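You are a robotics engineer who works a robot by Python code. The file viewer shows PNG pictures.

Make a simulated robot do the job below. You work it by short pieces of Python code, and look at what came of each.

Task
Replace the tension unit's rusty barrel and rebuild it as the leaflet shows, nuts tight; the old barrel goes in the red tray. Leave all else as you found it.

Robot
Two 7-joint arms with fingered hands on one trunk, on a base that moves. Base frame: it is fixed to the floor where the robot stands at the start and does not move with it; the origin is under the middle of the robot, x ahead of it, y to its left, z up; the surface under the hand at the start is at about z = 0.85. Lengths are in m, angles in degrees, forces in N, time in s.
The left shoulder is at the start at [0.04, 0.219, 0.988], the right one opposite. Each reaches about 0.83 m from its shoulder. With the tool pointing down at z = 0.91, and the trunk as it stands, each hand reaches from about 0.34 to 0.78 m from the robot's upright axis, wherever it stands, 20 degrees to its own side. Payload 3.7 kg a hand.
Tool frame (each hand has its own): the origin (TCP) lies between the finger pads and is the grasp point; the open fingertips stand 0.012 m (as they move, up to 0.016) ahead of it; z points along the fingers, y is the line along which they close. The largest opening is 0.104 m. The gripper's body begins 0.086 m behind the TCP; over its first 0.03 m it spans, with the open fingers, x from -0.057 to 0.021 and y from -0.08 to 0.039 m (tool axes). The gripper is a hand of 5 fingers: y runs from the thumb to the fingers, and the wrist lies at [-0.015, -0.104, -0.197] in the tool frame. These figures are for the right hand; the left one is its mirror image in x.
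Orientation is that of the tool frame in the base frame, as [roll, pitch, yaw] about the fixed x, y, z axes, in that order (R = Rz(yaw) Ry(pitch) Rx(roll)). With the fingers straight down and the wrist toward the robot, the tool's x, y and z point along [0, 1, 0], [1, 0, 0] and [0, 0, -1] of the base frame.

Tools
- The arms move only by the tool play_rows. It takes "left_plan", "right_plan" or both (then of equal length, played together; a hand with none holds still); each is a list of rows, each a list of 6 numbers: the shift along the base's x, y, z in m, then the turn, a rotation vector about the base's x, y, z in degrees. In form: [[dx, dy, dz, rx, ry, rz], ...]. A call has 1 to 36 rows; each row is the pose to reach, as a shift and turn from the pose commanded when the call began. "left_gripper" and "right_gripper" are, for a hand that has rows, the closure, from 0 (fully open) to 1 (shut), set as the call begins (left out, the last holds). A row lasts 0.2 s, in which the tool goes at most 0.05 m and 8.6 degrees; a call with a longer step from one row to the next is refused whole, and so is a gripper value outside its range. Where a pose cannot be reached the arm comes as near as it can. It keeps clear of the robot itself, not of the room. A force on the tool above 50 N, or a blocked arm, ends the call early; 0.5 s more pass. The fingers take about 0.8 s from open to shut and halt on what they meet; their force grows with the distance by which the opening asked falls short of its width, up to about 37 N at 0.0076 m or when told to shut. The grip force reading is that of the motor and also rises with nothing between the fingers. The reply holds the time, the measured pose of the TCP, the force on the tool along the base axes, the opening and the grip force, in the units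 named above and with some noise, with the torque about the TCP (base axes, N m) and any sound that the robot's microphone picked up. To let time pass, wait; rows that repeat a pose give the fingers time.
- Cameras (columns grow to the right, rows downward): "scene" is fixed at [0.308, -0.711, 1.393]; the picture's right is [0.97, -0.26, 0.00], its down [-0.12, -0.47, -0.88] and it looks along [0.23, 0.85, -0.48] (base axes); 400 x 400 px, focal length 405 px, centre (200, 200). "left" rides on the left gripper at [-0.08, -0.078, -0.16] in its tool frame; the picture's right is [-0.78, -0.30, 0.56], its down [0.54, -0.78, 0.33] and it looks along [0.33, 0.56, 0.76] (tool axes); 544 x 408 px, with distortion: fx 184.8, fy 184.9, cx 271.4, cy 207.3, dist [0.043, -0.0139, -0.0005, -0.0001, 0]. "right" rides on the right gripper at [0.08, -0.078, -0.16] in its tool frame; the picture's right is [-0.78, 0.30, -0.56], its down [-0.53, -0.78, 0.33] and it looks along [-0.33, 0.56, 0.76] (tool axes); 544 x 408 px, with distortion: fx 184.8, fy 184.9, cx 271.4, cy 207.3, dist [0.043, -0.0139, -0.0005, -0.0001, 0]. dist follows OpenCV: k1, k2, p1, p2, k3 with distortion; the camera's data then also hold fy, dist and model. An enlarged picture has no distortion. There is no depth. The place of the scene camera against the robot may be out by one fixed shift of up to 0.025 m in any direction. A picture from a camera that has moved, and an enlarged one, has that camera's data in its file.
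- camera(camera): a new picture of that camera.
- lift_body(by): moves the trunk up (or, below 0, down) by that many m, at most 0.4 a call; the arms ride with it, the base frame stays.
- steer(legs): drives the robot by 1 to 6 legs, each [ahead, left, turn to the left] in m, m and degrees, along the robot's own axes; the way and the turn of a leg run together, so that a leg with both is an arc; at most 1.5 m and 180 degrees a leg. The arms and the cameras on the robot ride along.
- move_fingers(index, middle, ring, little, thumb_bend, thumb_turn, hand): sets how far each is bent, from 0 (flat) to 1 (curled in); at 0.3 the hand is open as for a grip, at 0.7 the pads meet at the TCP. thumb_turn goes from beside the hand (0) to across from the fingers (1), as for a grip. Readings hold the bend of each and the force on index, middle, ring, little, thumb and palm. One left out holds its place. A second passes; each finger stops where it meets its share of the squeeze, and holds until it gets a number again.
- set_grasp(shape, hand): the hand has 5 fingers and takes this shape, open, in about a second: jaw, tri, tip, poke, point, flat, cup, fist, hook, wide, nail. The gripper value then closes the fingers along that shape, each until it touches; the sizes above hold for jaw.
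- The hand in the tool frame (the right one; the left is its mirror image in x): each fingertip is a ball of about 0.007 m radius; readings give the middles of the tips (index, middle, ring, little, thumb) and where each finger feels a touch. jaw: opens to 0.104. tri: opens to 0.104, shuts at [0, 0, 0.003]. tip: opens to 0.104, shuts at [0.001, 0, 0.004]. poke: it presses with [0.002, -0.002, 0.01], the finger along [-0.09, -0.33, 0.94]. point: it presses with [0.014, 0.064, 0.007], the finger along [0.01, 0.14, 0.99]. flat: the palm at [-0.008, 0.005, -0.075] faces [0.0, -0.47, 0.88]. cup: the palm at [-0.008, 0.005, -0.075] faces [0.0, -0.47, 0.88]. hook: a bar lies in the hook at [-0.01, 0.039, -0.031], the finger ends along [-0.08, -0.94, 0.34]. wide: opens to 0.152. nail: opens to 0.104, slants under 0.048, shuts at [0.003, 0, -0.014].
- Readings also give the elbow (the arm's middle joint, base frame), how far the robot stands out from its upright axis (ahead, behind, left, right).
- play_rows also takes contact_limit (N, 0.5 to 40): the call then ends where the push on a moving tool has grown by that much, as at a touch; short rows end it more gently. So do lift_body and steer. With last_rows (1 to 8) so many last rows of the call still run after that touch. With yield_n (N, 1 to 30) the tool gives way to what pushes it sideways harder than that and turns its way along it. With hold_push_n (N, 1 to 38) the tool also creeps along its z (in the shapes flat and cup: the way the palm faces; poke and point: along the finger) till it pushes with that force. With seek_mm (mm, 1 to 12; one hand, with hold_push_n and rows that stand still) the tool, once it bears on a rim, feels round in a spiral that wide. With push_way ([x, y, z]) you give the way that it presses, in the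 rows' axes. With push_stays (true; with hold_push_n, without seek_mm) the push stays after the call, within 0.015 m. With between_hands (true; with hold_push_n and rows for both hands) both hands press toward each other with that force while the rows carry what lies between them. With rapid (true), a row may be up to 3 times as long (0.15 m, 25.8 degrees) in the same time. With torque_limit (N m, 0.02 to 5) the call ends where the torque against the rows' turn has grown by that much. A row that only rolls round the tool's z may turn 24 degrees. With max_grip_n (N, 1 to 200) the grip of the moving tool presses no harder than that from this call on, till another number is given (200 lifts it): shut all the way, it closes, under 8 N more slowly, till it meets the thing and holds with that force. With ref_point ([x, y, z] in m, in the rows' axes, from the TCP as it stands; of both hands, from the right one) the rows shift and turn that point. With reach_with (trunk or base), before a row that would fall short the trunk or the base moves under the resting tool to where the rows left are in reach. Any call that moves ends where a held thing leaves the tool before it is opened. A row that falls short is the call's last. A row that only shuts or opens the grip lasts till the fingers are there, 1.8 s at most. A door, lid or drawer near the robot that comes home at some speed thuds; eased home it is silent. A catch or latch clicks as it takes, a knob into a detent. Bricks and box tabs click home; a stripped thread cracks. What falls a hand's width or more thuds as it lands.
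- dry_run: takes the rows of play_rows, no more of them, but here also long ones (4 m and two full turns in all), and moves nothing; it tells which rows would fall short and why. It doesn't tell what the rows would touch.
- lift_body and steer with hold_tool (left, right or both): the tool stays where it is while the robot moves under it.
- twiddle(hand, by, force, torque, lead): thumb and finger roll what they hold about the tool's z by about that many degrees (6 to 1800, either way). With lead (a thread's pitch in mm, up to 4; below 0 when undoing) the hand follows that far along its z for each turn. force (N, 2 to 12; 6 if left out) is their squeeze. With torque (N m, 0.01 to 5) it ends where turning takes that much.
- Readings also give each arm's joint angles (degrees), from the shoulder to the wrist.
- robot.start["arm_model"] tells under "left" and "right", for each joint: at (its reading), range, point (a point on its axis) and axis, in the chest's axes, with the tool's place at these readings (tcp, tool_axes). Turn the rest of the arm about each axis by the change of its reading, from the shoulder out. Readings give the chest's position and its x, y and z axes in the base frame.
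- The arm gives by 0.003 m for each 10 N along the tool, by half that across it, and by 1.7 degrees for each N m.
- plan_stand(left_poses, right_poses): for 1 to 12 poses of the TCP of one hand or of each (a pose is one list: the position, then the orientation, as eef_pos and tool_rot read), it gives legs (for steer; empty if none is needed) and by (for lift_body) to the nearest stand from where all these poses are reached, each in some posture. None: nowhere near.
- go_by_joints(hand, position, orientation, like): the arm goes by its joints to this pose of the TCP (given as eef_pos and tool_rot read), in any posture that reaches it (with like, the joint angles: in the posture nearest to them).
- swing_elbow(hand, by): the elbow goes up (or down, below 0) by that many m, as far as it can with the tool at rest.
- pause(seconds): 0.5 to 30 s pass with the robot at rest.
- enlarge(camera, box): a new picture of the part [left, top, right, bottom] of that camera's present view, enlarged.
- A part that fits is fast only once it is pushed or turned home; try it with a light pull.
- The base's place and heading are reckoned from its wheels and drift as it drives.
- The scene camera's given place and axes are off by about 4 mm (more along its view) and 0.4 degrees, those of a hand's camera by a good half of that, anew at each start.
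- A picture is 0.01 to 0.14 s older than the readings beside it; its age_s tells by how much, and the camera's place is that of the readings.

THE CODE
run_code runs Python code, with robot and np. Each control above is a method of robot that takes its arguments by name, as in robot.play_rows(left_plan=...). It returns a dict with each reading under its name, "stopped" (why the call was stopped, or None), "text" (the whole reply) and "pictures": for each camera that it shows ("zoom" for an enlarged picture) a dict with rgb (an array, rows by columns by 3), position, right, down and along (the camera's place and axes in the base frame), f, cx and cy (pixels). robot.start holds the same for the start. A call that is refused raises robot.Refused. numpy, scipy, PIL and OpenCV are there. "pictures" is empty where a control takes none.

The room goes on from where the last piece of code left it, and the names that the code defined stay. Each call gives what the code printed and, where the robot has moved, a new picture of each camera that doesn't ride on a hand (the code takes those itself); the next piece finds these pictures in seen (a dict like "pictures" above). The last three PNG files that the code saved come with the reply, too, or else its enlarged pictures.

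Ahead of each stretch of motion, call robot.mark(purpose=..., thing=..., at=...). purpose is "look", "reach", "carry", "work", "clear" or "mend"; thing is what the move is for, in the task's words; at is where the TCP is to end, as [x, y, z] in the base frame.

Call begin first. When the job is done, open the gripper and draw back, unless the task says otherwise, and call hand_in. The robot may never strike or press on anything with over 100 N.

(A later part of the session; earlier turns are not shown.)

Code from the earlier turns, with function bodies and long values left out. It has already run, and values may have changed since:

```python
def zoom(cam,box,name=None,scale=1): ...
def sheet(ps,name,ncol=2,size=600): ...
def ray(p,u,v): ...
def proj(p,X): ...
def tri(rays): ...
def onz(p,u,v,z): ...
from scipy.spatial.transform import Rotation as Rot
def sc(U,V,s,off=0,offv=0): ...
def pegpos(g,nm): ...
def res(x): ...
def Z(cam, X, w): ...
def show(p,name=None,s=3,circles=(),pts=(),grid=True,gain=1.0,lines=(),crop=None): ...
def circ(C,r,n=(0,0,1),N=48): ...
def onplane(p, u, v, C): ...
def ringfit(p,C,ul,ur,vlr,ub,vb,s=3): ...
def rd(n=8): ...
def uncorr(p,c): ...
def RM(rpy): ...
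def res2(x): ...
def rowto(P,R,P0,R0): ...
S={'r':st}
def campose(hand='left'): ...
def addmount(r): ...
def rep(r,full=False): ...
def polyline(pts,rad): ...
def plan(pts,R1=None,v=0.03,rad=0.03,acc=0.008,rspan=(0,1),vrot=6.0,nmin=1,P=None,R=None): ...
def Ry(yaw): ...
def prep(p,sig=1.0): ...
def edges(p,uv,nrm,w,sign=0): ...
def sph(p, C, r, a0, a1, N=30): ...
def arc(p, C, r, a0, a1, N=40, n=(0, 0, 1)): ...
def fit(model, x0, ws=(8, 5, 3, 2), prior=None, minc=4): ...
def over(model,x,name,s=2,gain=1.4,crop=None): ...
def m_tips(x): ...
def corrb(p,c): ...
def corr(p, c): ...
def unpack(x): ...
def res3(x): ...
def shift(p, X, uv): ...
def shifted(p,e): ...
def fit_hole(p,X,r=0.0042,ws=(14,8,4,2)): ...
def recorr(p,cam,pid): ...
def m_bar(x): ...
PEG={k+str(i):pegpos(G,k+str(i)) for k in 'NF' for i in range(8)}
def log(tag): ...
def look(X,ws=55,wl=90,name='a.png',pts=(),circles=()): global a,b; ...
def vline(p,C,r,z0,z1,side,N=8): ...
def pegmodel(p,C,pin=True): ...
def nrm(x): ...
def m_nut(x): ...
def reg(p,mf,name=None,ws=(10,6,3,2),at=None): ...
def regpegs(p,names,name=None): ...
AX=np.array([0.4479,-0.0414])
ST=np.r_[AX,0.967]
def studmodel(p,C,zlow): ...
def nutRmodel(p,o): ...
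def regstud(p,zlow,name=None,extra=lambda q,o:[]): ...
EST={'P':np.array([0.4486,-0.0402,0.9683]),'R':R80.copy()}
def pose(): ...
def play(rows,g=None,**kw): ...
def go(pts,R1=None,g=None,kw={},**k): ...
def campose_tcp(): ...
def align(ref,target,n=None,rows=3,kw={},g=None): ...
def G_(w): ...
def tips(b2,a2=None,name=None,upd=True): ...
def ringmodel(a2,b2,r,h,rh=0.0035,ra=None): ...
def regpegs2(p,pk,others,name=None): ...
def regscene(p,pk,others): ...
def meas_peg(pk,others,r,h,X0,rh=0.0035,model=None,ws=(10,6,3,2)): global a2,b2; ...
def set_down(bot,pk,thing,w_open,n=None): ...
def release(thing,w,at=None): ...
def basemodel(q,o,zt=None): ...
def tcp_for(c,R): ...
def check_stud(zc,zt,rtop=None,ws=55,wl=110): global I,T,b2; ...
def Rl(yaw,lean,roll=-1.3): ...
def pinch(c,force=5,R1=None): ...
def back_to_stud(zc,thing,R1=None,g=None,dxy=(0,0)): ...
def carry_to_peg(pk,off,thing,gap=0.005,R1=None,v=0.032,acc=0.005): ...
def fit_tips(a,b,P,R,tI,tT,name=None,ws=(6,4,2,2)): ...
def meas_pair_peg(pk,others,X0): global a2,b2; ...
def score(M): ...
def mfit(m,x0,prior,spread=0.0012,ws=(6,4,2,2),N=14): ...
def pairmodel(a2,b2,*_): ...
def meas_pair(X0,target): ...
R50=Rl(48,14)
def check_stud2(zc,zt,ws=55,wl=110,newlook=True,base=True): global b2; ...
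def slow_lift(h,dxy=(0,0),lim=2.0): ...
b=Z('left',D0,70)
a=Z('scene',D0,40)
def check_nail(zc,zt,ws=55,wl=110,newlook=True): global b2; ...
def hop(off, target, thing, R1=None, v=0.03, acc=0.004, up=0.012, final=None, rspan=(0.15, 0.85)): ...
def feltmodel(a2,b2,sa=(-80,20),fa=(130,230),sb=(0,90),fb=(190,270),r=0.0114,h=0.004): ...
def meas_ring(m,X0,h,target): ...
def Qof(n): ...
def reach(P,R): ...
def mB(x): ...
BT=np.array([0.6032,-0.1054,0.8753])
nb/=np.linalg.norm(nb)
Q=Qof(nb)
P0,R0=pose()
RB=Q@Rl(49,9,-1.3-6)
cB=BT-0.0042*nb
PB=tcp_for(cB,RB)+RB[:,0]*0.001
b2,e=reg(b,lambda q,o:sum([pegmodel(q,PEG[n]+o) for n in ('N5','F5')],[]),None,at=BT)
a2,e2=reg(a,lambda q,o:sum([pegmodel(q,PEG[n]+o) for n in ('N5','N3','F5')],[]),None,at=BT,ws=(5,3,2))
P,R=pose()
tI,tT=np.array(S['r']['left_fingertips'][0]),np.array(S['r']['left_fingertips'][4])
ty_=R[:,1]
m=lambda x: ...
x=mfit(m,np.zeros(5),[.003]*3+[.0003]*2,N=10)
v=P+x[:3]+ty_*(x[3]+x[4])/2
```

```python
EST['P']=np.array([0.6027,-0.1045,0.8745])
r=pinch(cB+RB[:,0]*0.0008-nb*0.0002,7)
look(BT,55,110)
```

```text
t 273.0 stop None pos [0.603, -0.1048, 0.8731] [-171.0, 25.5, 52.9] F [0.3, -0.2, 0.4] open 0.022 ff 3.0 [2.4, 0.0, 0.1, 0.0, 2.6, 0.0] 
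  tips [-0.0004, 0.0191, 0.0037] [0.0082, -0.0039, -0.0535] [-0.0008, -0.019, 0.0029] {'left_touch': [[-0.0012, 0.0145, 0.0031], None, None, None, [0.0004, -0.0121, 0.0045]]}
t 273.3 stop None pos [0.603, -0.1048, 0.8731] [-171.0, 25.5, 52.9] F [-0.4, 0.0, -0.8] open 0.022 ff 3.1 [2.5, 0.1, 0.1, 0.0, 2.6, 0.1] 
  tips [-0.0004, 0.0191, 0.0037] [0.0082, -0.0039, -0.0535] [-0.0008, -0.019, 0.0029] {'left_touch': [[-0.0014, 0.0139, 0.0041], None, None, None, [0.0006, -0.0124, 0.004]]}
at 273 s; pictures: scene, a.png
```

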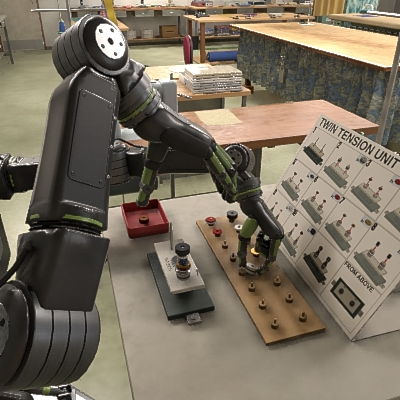

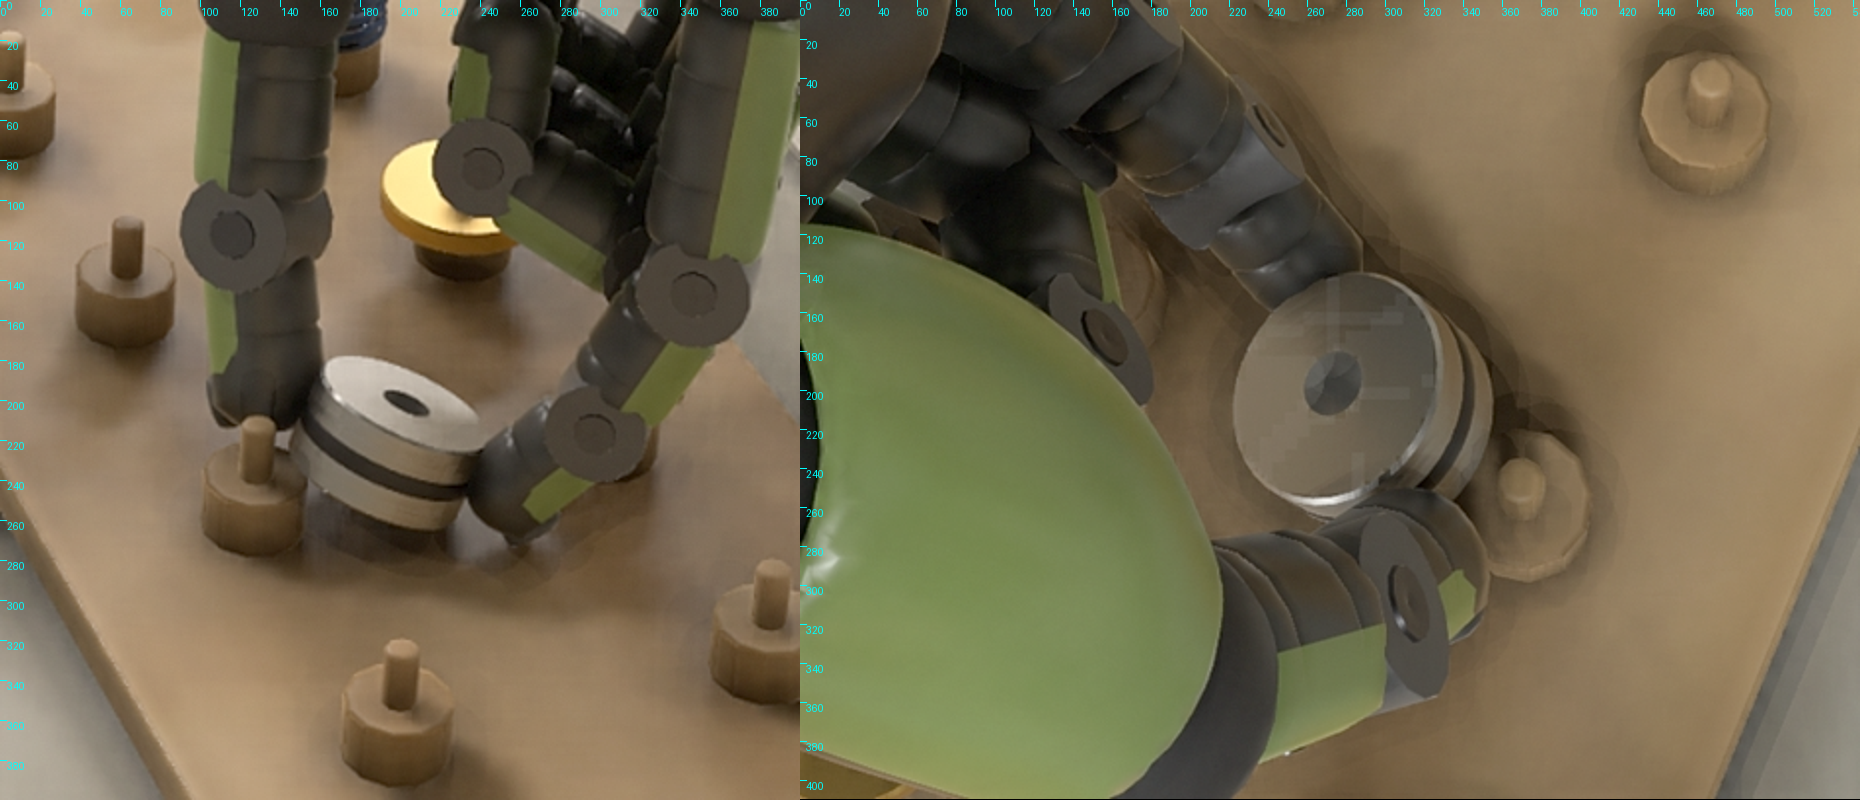

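```python
robot.mark(purpose='carry',thing='new barrel',at=list(map(float,tcp_for(np.r_[AX,0.909],R50))))
r=play([[0,0,0,0,0,0],[0,0,0,0,0,0],[0.0003,0,0.001,0,0,0],[0.0008,0,0.003,0,0,0],[0.001,0,0.007,0,0,0],[0.001,0,0.012,0,0,0],[0.001,0,0.016,0,0,0],[0.001,0,0.018,0,0,0]],g=1.0,max_grip_n=6)
look(BT+[0,0,0.018],70,130)
b2,e=reg(b,lambda q,o:sum([pegmodel(q,PEG[n]+o) for n in ('N5','F5')],[]),None,at=BT); a2,e2=reg(a,lambda q,o:sum([pegmodel(q,PEG[n]+o) for n in ('N5','N3','F5','N4')],[]),None,at=BT,ws=(5,3,2)); print(e,e2)
def mB(x):
    n=nrm(x[3:5]); C=x[:3]
    return [(a2,arc(a2,C,0.0035,0,360,n=n),0),(b2,arc(b2,C,0.0035,0,360,n=n),0),(a2,arc(a2,C-n*0.0116,0.0129,-50,55,n=n),0),(a2,arc(a2,C,0.0126,130,230,n=n),0),(b2,arc(b2,C,0.0127,170,290,n=n),0),(b2,arc(b2,C-n*0.0116,0.0129,10,80,n=n),0)]
x=mfit(mB,np.r_[BT+[0.002,0,0.018],nb[0]/nb[2]/50,nb[1]/nb[2]/50],[.02]*3+[.002]*2); over(mB,x,'b.png',1.8); print(x[:3],nrm(x[3:5]))
P,R=pose(); print('in tool',R.T@(x[:3]-P),R.T@nrm(x[3:5]))
```

```text
t 275.2 stop None pos [0.6041, -0.1057, 0.891] [-171.0, 25.5, 52.9] F [-0.5, 0.4, -0.4] open 0.022 ff 2.3 [2.6, 0.0, 0.1, 0.1, 2.6, 0.0] 
  tips [-0.0004, 0.0191, 0.0037] [0.0082, -0.0039, -0.0535] [-0.0005, -0.018, 0.004] {'left_touch': [[-0.0012, 0.0127, 0.004], None, None, None, [-0.0001, -0.0117, 0.0026]]}
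[-0.0015  0.001  -0.0004] [-0.0002  0.0001  0.0001]
scores [np.float64(4.64), np.float64(4.52), np.float64(4.52), np.float64(4.52), np.float64(4.51)]
[ 0.6034 -0.1068  0.8931] [0.2811 0.047  0.9585]
in tool [-0.0028  0.0009 -0.0001] [-0.2297  0.0391 -0.9725]
at 275 s; pictures: scene, a.png, b.png
```

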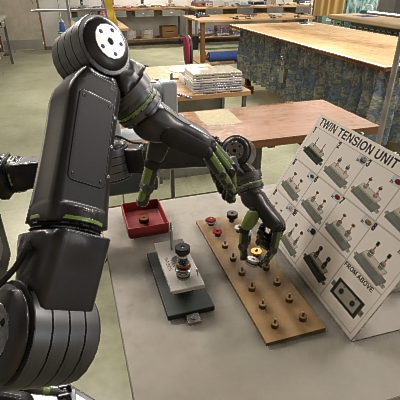

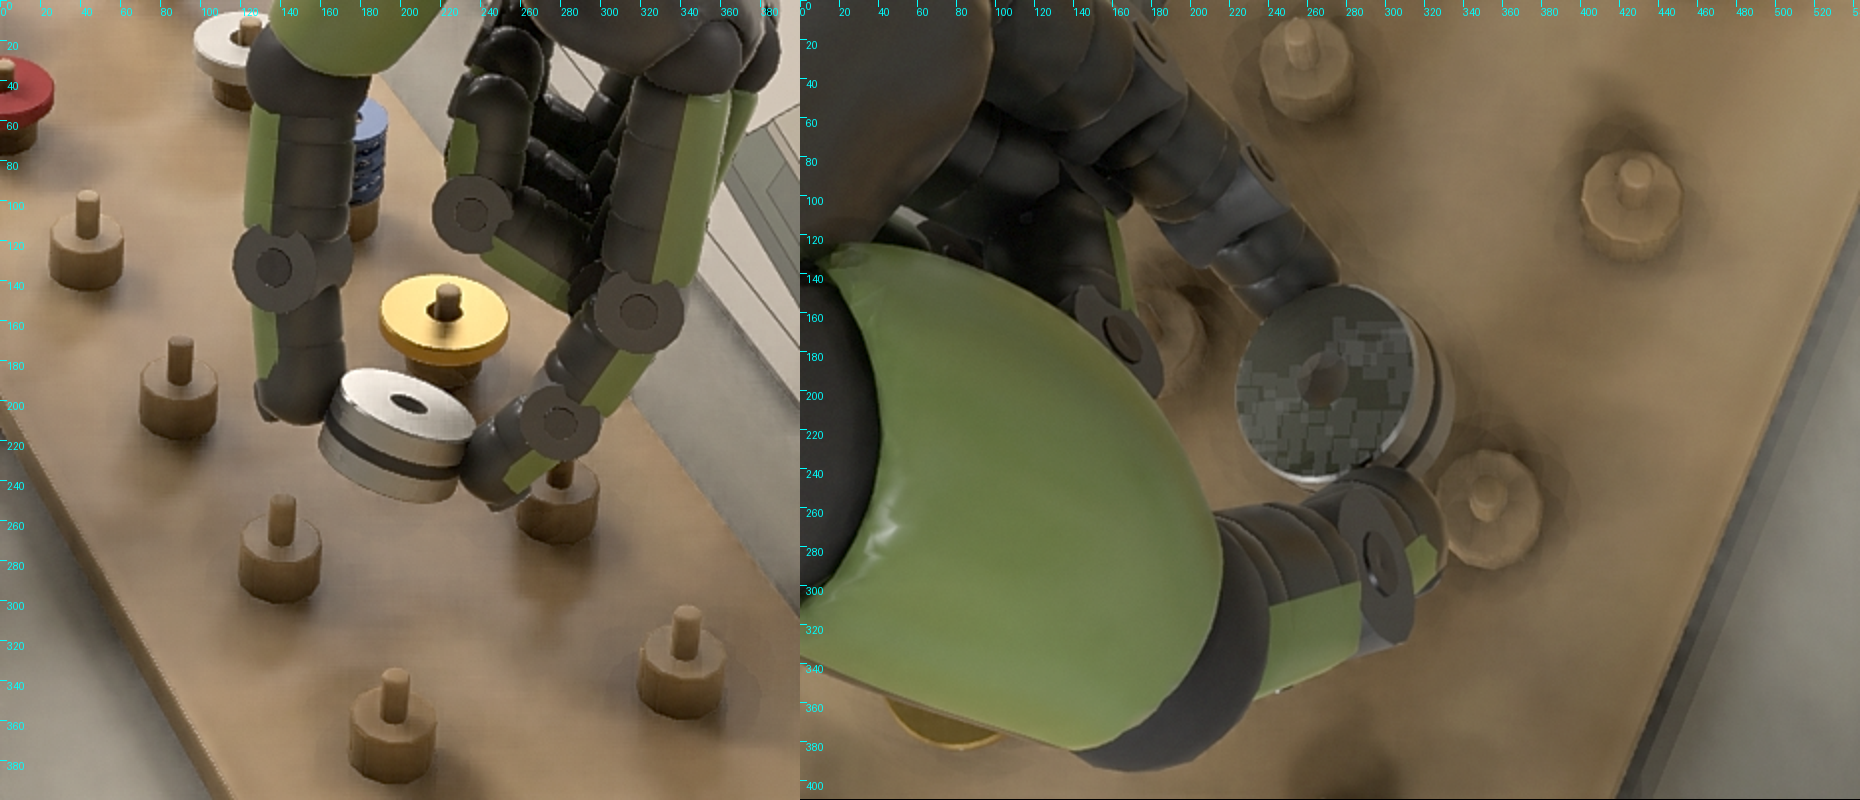

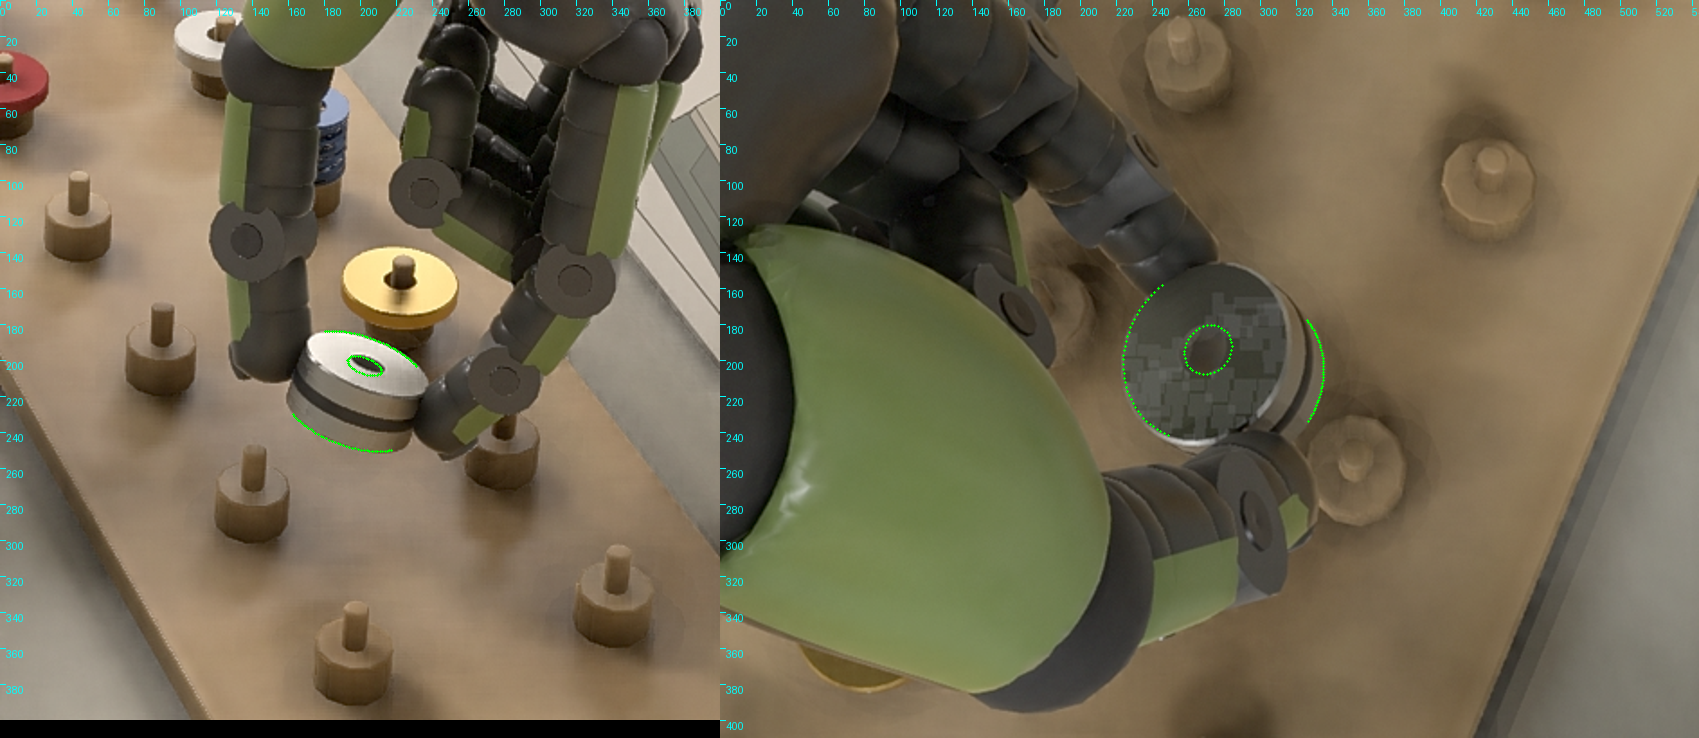

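```python
P,R=pose(); nw=nrm(x[3:5]); topT=R.T@(x[:3]-P); nT=R.T@nw
R1=Qof(nw).T@R
E=np.r_[AX,0.967+0.003+0.012]-R1@topT; u=(E-P)[:2]; u/=np.linalg.norm(u)
print(Rot.from_matrix(R1).as_euler('xyz',degrees=True),E)
r=go([[P[0],P[1],0.93],[*(E[:2]-u*0.06),E[2]+0.018],[*E[:2],E[2]+0.016],E],R1,v=0.03,acc=0.003,rad=[(0.03,0.04),(0.04,0.03),(0.03,0.014)],rspan=(0.1,0.8))
look(ST+[0,0,0.003],55,110)
```

```text
[177.6987  13.2771  48.9962] [ 0.449  -0.0388  0.9813]
t 280.1 stop None pos [0.4489, -0.0396, 0.9797] [177.3, 13.0, 49.1] F [-0.5, 0.1, -0.7] open 0.0219 ff 2.8 [2.5, 0.0, 0.0, 0.1, 2.5, 0.0] 
  tips [-0.0004, 0.0181, 0.004] [0.0082, -0.0039, -0.0535] [-0.0005, -0.018, 0.004] {'left_touch': [[-0.0004, 0.0134, 0.0031], None, None, None, [0.0003, -0.0124, 0.0025]]}
at 280 s; pictures: scene, a.png
```

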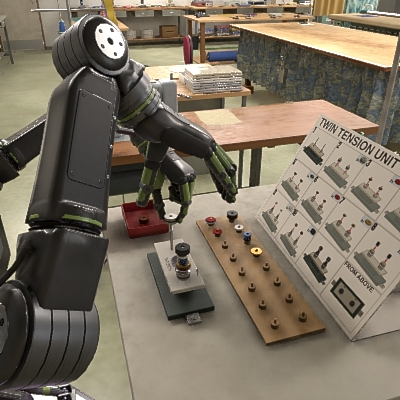

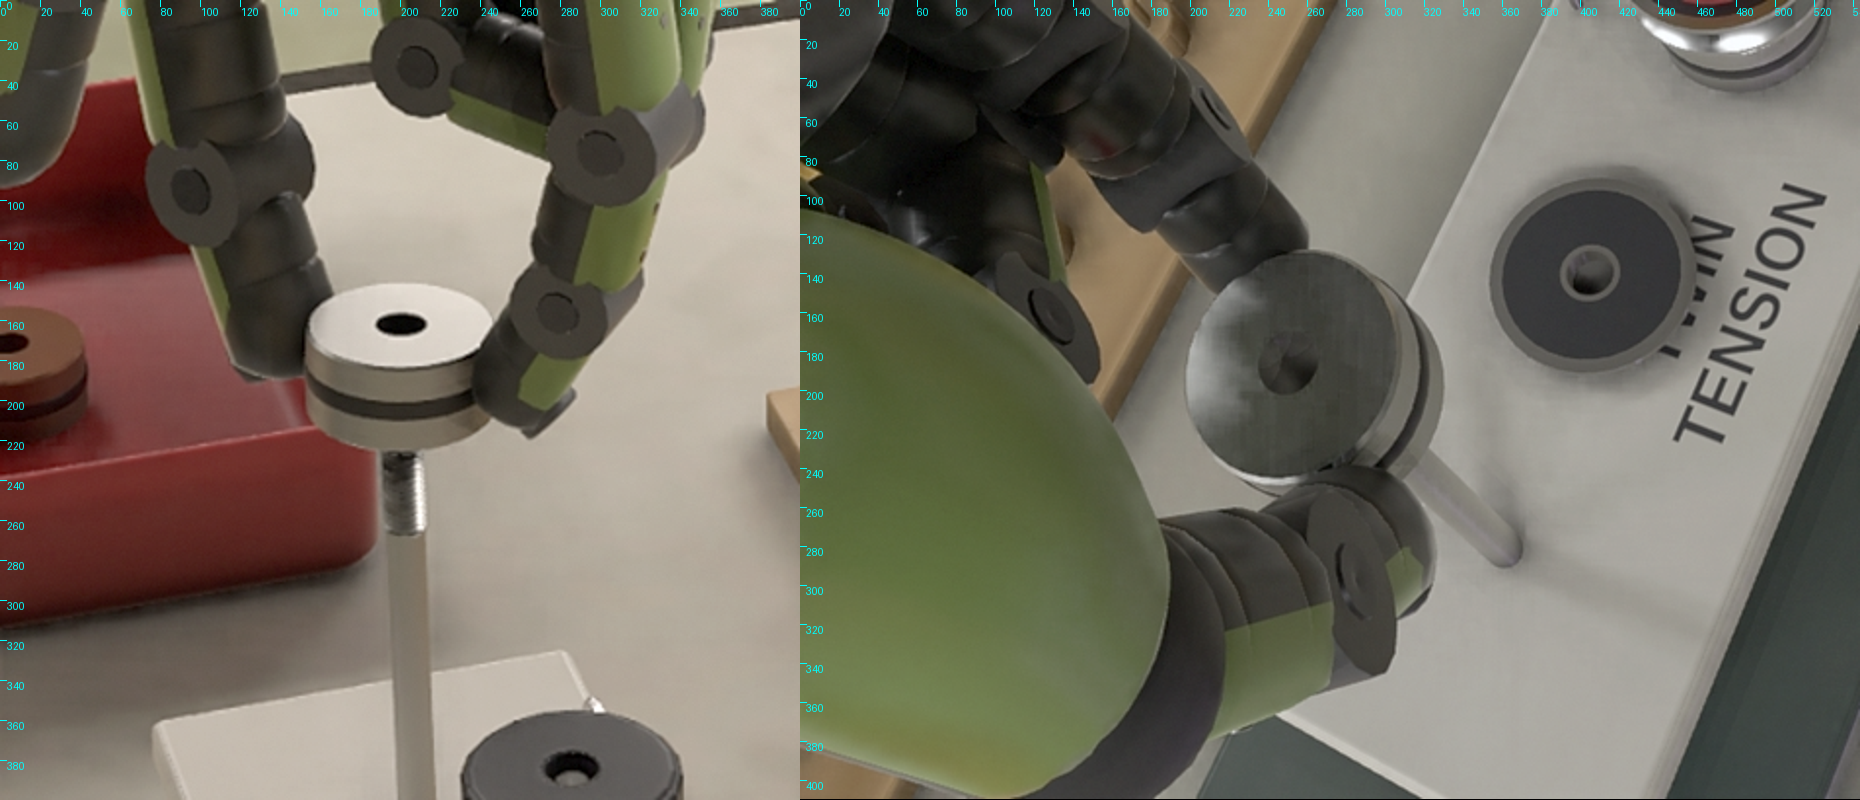

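```python
def regS(zb0=0.9007,rb=0.0028,zl=0.905,zh=0.930,extra=None,name=None):
    global a2,b2
    def mf(q,o):
        C=np.r_[AX,0]+o
        out=[(q,vline(q,C,0.0028,zl+o[2],zh+o[2],s_,N=30),0) for s_ in(1,-1)]+[(q,arc(q,C+[0,0,zb0],rb,-60,60,N=20),0)]
        return out+(extra(q,o) if extra else [])
    b2,e=reg(b,mf,name,at=np.r_[AX,0.94])
    def mf2(q,o):
        C=np.r_[AX,0]+o
        return [(q,vline(q,C,0.0028,max(zl,0.915)+o[2],0.946+o[2],s_,N=30),0) for s_ in(1,-1)]+[(q,arc(q,C+[0,0,0.948],0.003,-60,60,N=14),0)]
    a2,e2=reg(a,mf2,None,at=np.r_[AX,0.95],ws=(4,3,2)); print('reg',e,e2)
regS(name='b.png')
def mB(x):
    n=nrm(x[3:5]); C=x[:3]
    return [(a2,arc(a2,C,0.0035,0,360,n=n),0),(b2,arc(b2,C,0.0035,0,360,n=n),0),(a2,arc(a2,C-n*0.0116,0.0129,-60,45,n=n),0),(a2,arc(a2,C,0.0126,130,230,n=n),0),(b2,arc(b2,C,0.0127,170,290,n=n),0),(b2,arc(b2,C-n*0.0116,0.0129,10,80,n=n),0),
            (a2,arc(a2,C-n*0.0048,0.013,-60,30,n=n),0),(a2,arc(a2,C-n*0.0072,0.013,-60,30,n=n),0)]
bot,n=meas_ring(mB,np.r_[AX,0.981],0.012,ST)
```

```text
reg [-0.0001  0.0015 -0.0002] [ 0.     -0.0007 -0.0011]
scores [np.float64(5.28), np.float64(5.28), np.float64(5.28), np.float64(5.28), np.float64(5.28)]
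top [ 0.449  -0.0406  0.9797] n [0.0469 0.0243 0.9986] bottom-target (mm) [0.5459 0.5131 0.7205] bottom-tcp [ -0.5718  -2.1042 -13.5393]
at 280 s; pictures: b.png, a.png
```

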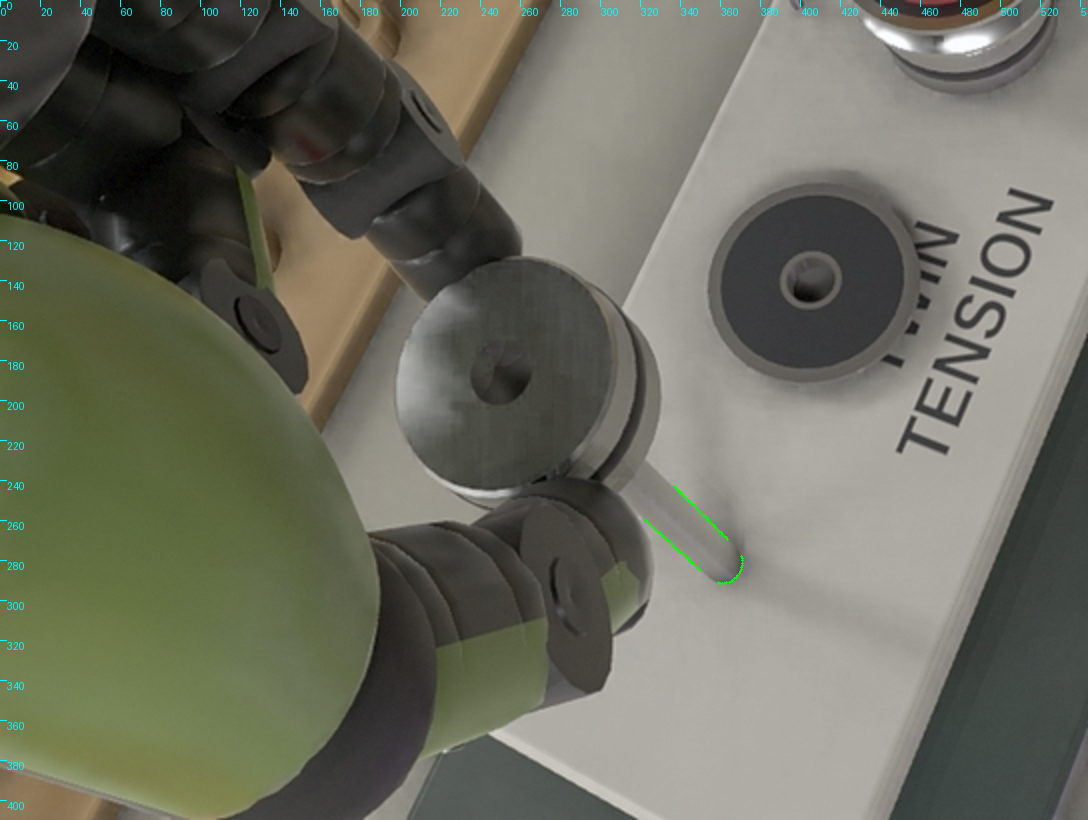

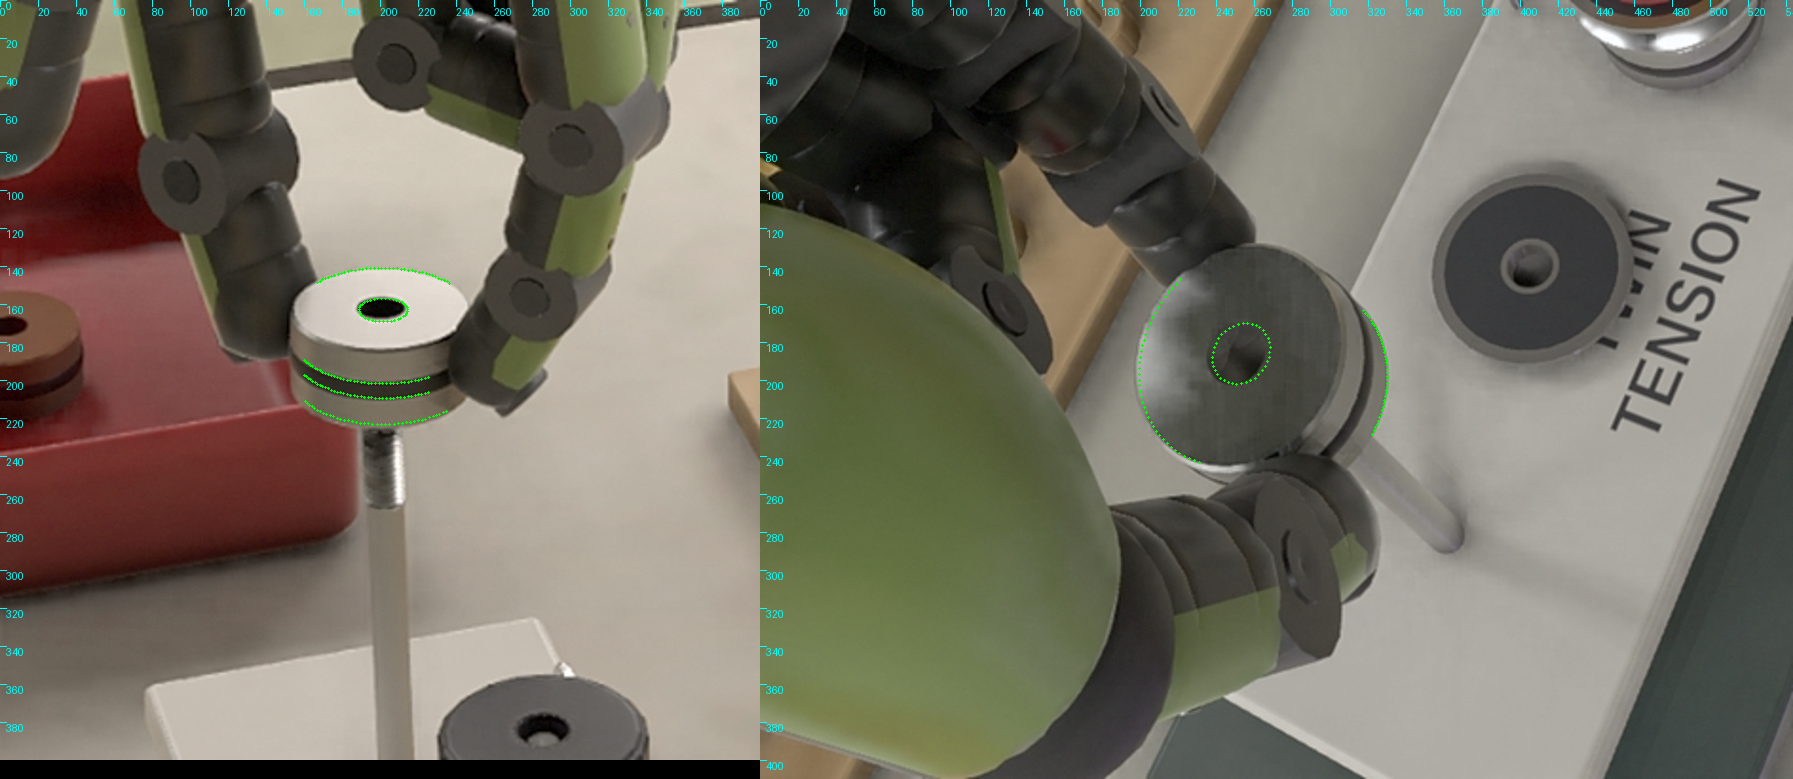

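```python
a2=a
def mB(x):
    n=nrm(x[3:5]); C=x[:3]
    return [(a2,arc(a2,C,0.0035,0,360,n=n),0),(b2,arc(b2,C,0.0035,0,360,n=n),0),(a2,arc(a2,C-n*0.0119,0.0128,-60,45,n=n),0),(a2,arc(a2,C,0.0126,130,230,n=n),0),(b2,arc(b2,C-n*0.0003,0.0129,170,290,n=n),0),(b2,arc(b2,C-n*0.0117,0.0129,10,80,n=n),0),
            (a2,arc(a2,C-n*0.0048,0.013,-60,30,n=n),0),(a2,arc(a2,C-n*0.0072,0.013,-60,30,n=n),0)]
bot,n=meas_ring(mB,np.r_[AX,0.981],0.012,ST)
zz=Z('scene',np.r_[AX,0.955],36)
over(lambda x:[(zz,vline(zz,np.r_[AX,0],0.0028,0.93,0.946,s_,N=10),0) for s_ in(1,-1)]+[(zz,arc(zz,np.r_[AX,0.948],0.003,-90,90,N=14),0)]+[(zz,vline(zz,np.r_[AX,0],0.003,0.95,0.966,s_,N=10),0) for s_ in(1,-1)],None,'b.png',2)
print(EST['P'],S['r']['left_eef_pos'],campose_tcp())
```

```text
scores [np.float64(5.64), np.float64(5.64), np.float64(5.64), np.float64(5.64), np.float64(5.64)]
top [ 0.4485 -0.0406  0.9813] n [0.0474 0.0211 0.9987] bottom-target (mm) [0.0568 0.5558 2.2711] bottom-tcp [ -1.061   -2.0616 -11.9887]
[ 0.449  -0.0388  0.9813] [0.4489, -0.0396, 0.9797] [ 0.4496 -0.0403  0.9793]
at 280 s; pictures: a.png, b.png
```

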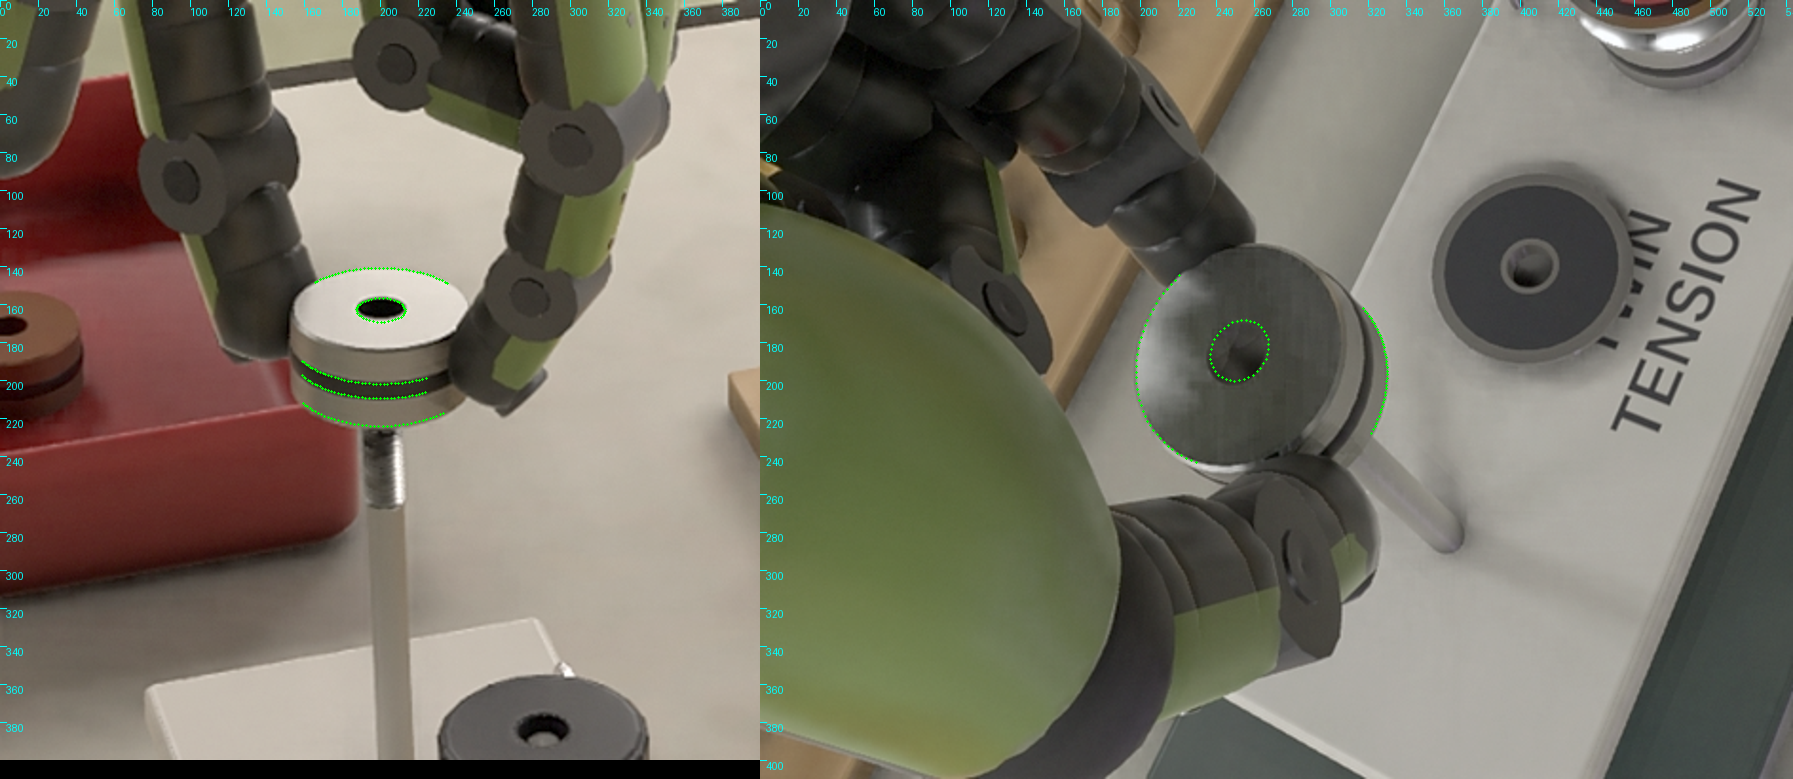

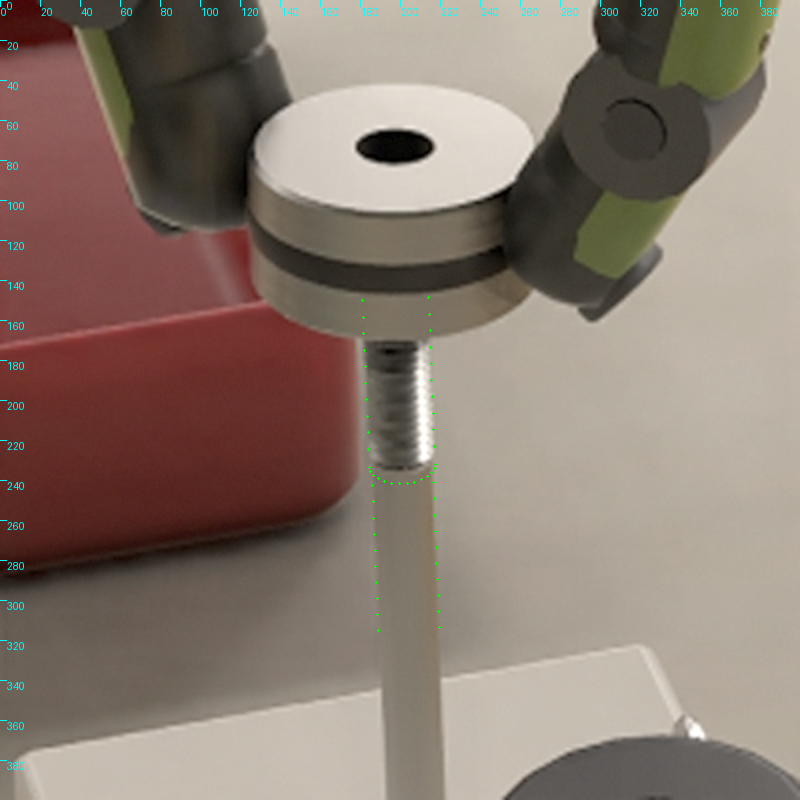

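```python
r=align(bot,ST+[0.0001,-0.0001,0.001],n,rows=3)
look(ST+[0,0,0.003],55,110)
def regS(zb0=0.9007,rb=0.0028,zl=0.905,zh=0.930,extra=None,name=None,ab=(-60,60)):
    global a2,b2
    def mf(q,o):
        C=np.r_[AX,0]+o
        out=[(q,vline(q,C,0.0028,zl+o[2],zh+o[2],s_,N=30),0) for s_ in(1,-1)]+[(q,arc(q,C+[0,0,zb0],rb,*ab,N=20),0)]
        return out+(extra(q,o) if extra else [])
    b2,e=reg(b,mf,name,at=np.r_[AX,0.94])
    def mf2(q,o):
        C=np.r_[AX,0]+o
        return [(q,vline(q,C,0.0028,max(zl,0.915)+o[2],0.946+o[2],s_,N=30),0) for s_ in(1,-1)]+[(q,arc(q,C+[0,0,0.9493],0.003,-60,60,N=14),0)]
    a2,e2=reg(a,mf2,None,at=np.r_[AX,0.95],ws=(3,2,2)); print('reg',e,e2)
regS(name='b.png')
bot,n=meas_ring(mB,np.r_[AX,0.980],0.012,ST)
```

```text
t 281.2 stop None pos [0.4491, -0.041, 0.9792] [176.4, 10.0, 49.1] F [-0.6, 0.3, -0.5] open 0.022 ff 3.1 [2.6, 0.1, 0.0, 0.1, 2.7, 0.0] 
  tips [-0.0004, 0.0181, 0.004] [0.0082, -0.0039, -0.0535] [0.0013, -0.0196, 0.0028] {'left_touch': [[-0.001, 0.0131, 0.0042], None, None, None, [0.0016, -0.0121, 0.0034]]}
reg [-0.0004  0.001  -0.0003] [ 0.0001 -0.0001 -0.0002]
scores [np.float64(5.03), np.float64(5.03), np.float64(5.02), np.float64(5.02), np.float64(5.02)]
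top [ 0.448  -0.0407  0.9801] n [-0.01   -0.0023  0.9999] bottom-target (mm) [0.2509 0.7333 1.0815] bottom-tcp [ -0.3392  -0.9748 -11.9848]
at 281 s; pictures: scene, b.png, a.png
```

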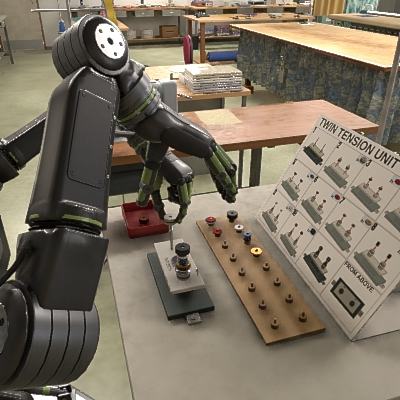

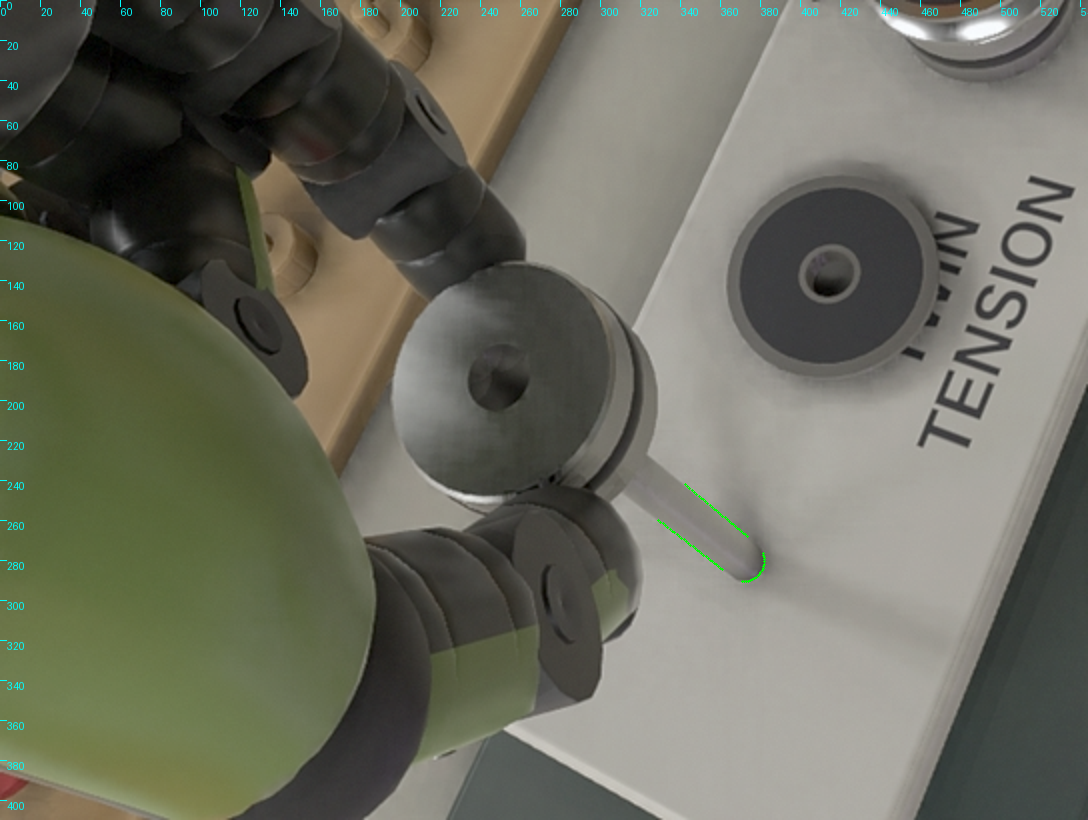

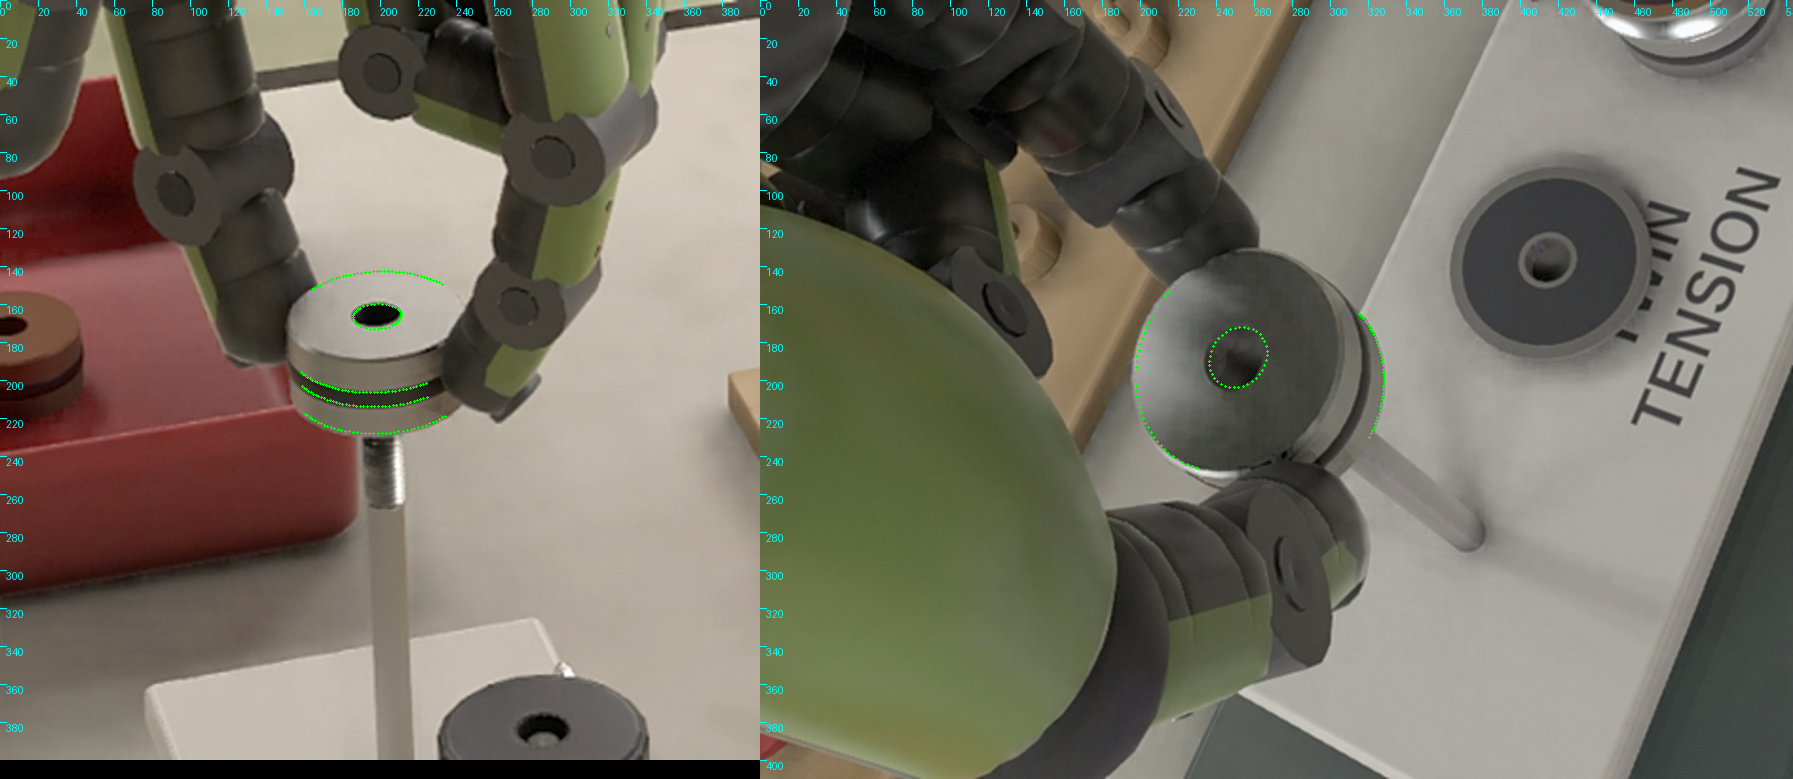

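```python
def insert(bot,zseat,lim=2.5,gap=0.0005,dxy=(0,0),slow=0.006):
    d=np.r_[AX+dxy,0]-bot; H=bot[2]-zseat-gap
    zs=[0.0003]+list(np.arange(0.0015,min(slow,H),0.0015)); 
    n_=int(np.ceil((H-0.002-zs[-1])/0.0045))
    if n_>0: zs+=list(np.linspace(zs[-1],H-0.002,n_+1)[1:])
    zs+=[H]
    return play([[d[0],d[1],-z,0,0,0] for z in zs],contact_limit=lim)
P0_=EST['P'].copy()
r=insert(bot,0.9007,gap=0.0006)
print(EST['P']-P0_)
look(np.r_[AX,0.915],55,110)
```

```text
t 286.2 stop stopped in row 20 (left hand): the force on the tool changed by as much as was asked; the commanded pose now lies on the row's line, as far along as the tool got pos [0.4475, -0.0409, 0.9125] [176.7, 9.9, 49.0] F [0.7, 0.3, -0.8] open 0.0208 ff 3.5 [3.4, 0.0, 0.0, 0.1, 3.6, 0.0] 
  tips [-0.0006, 0.0179, 0.0037] [0.0082, -0.0039, -0.0535] [-0.0004, -0.0183, 0.0034] {'left_touch': [[-0.001, 0.0126, 0.0038], None, None, None, [0.0015, -0.014, 0.0052]]}
[-0.0005 -0.0008 -0.0669]
at 286 s; pictures: scene, a.png
```

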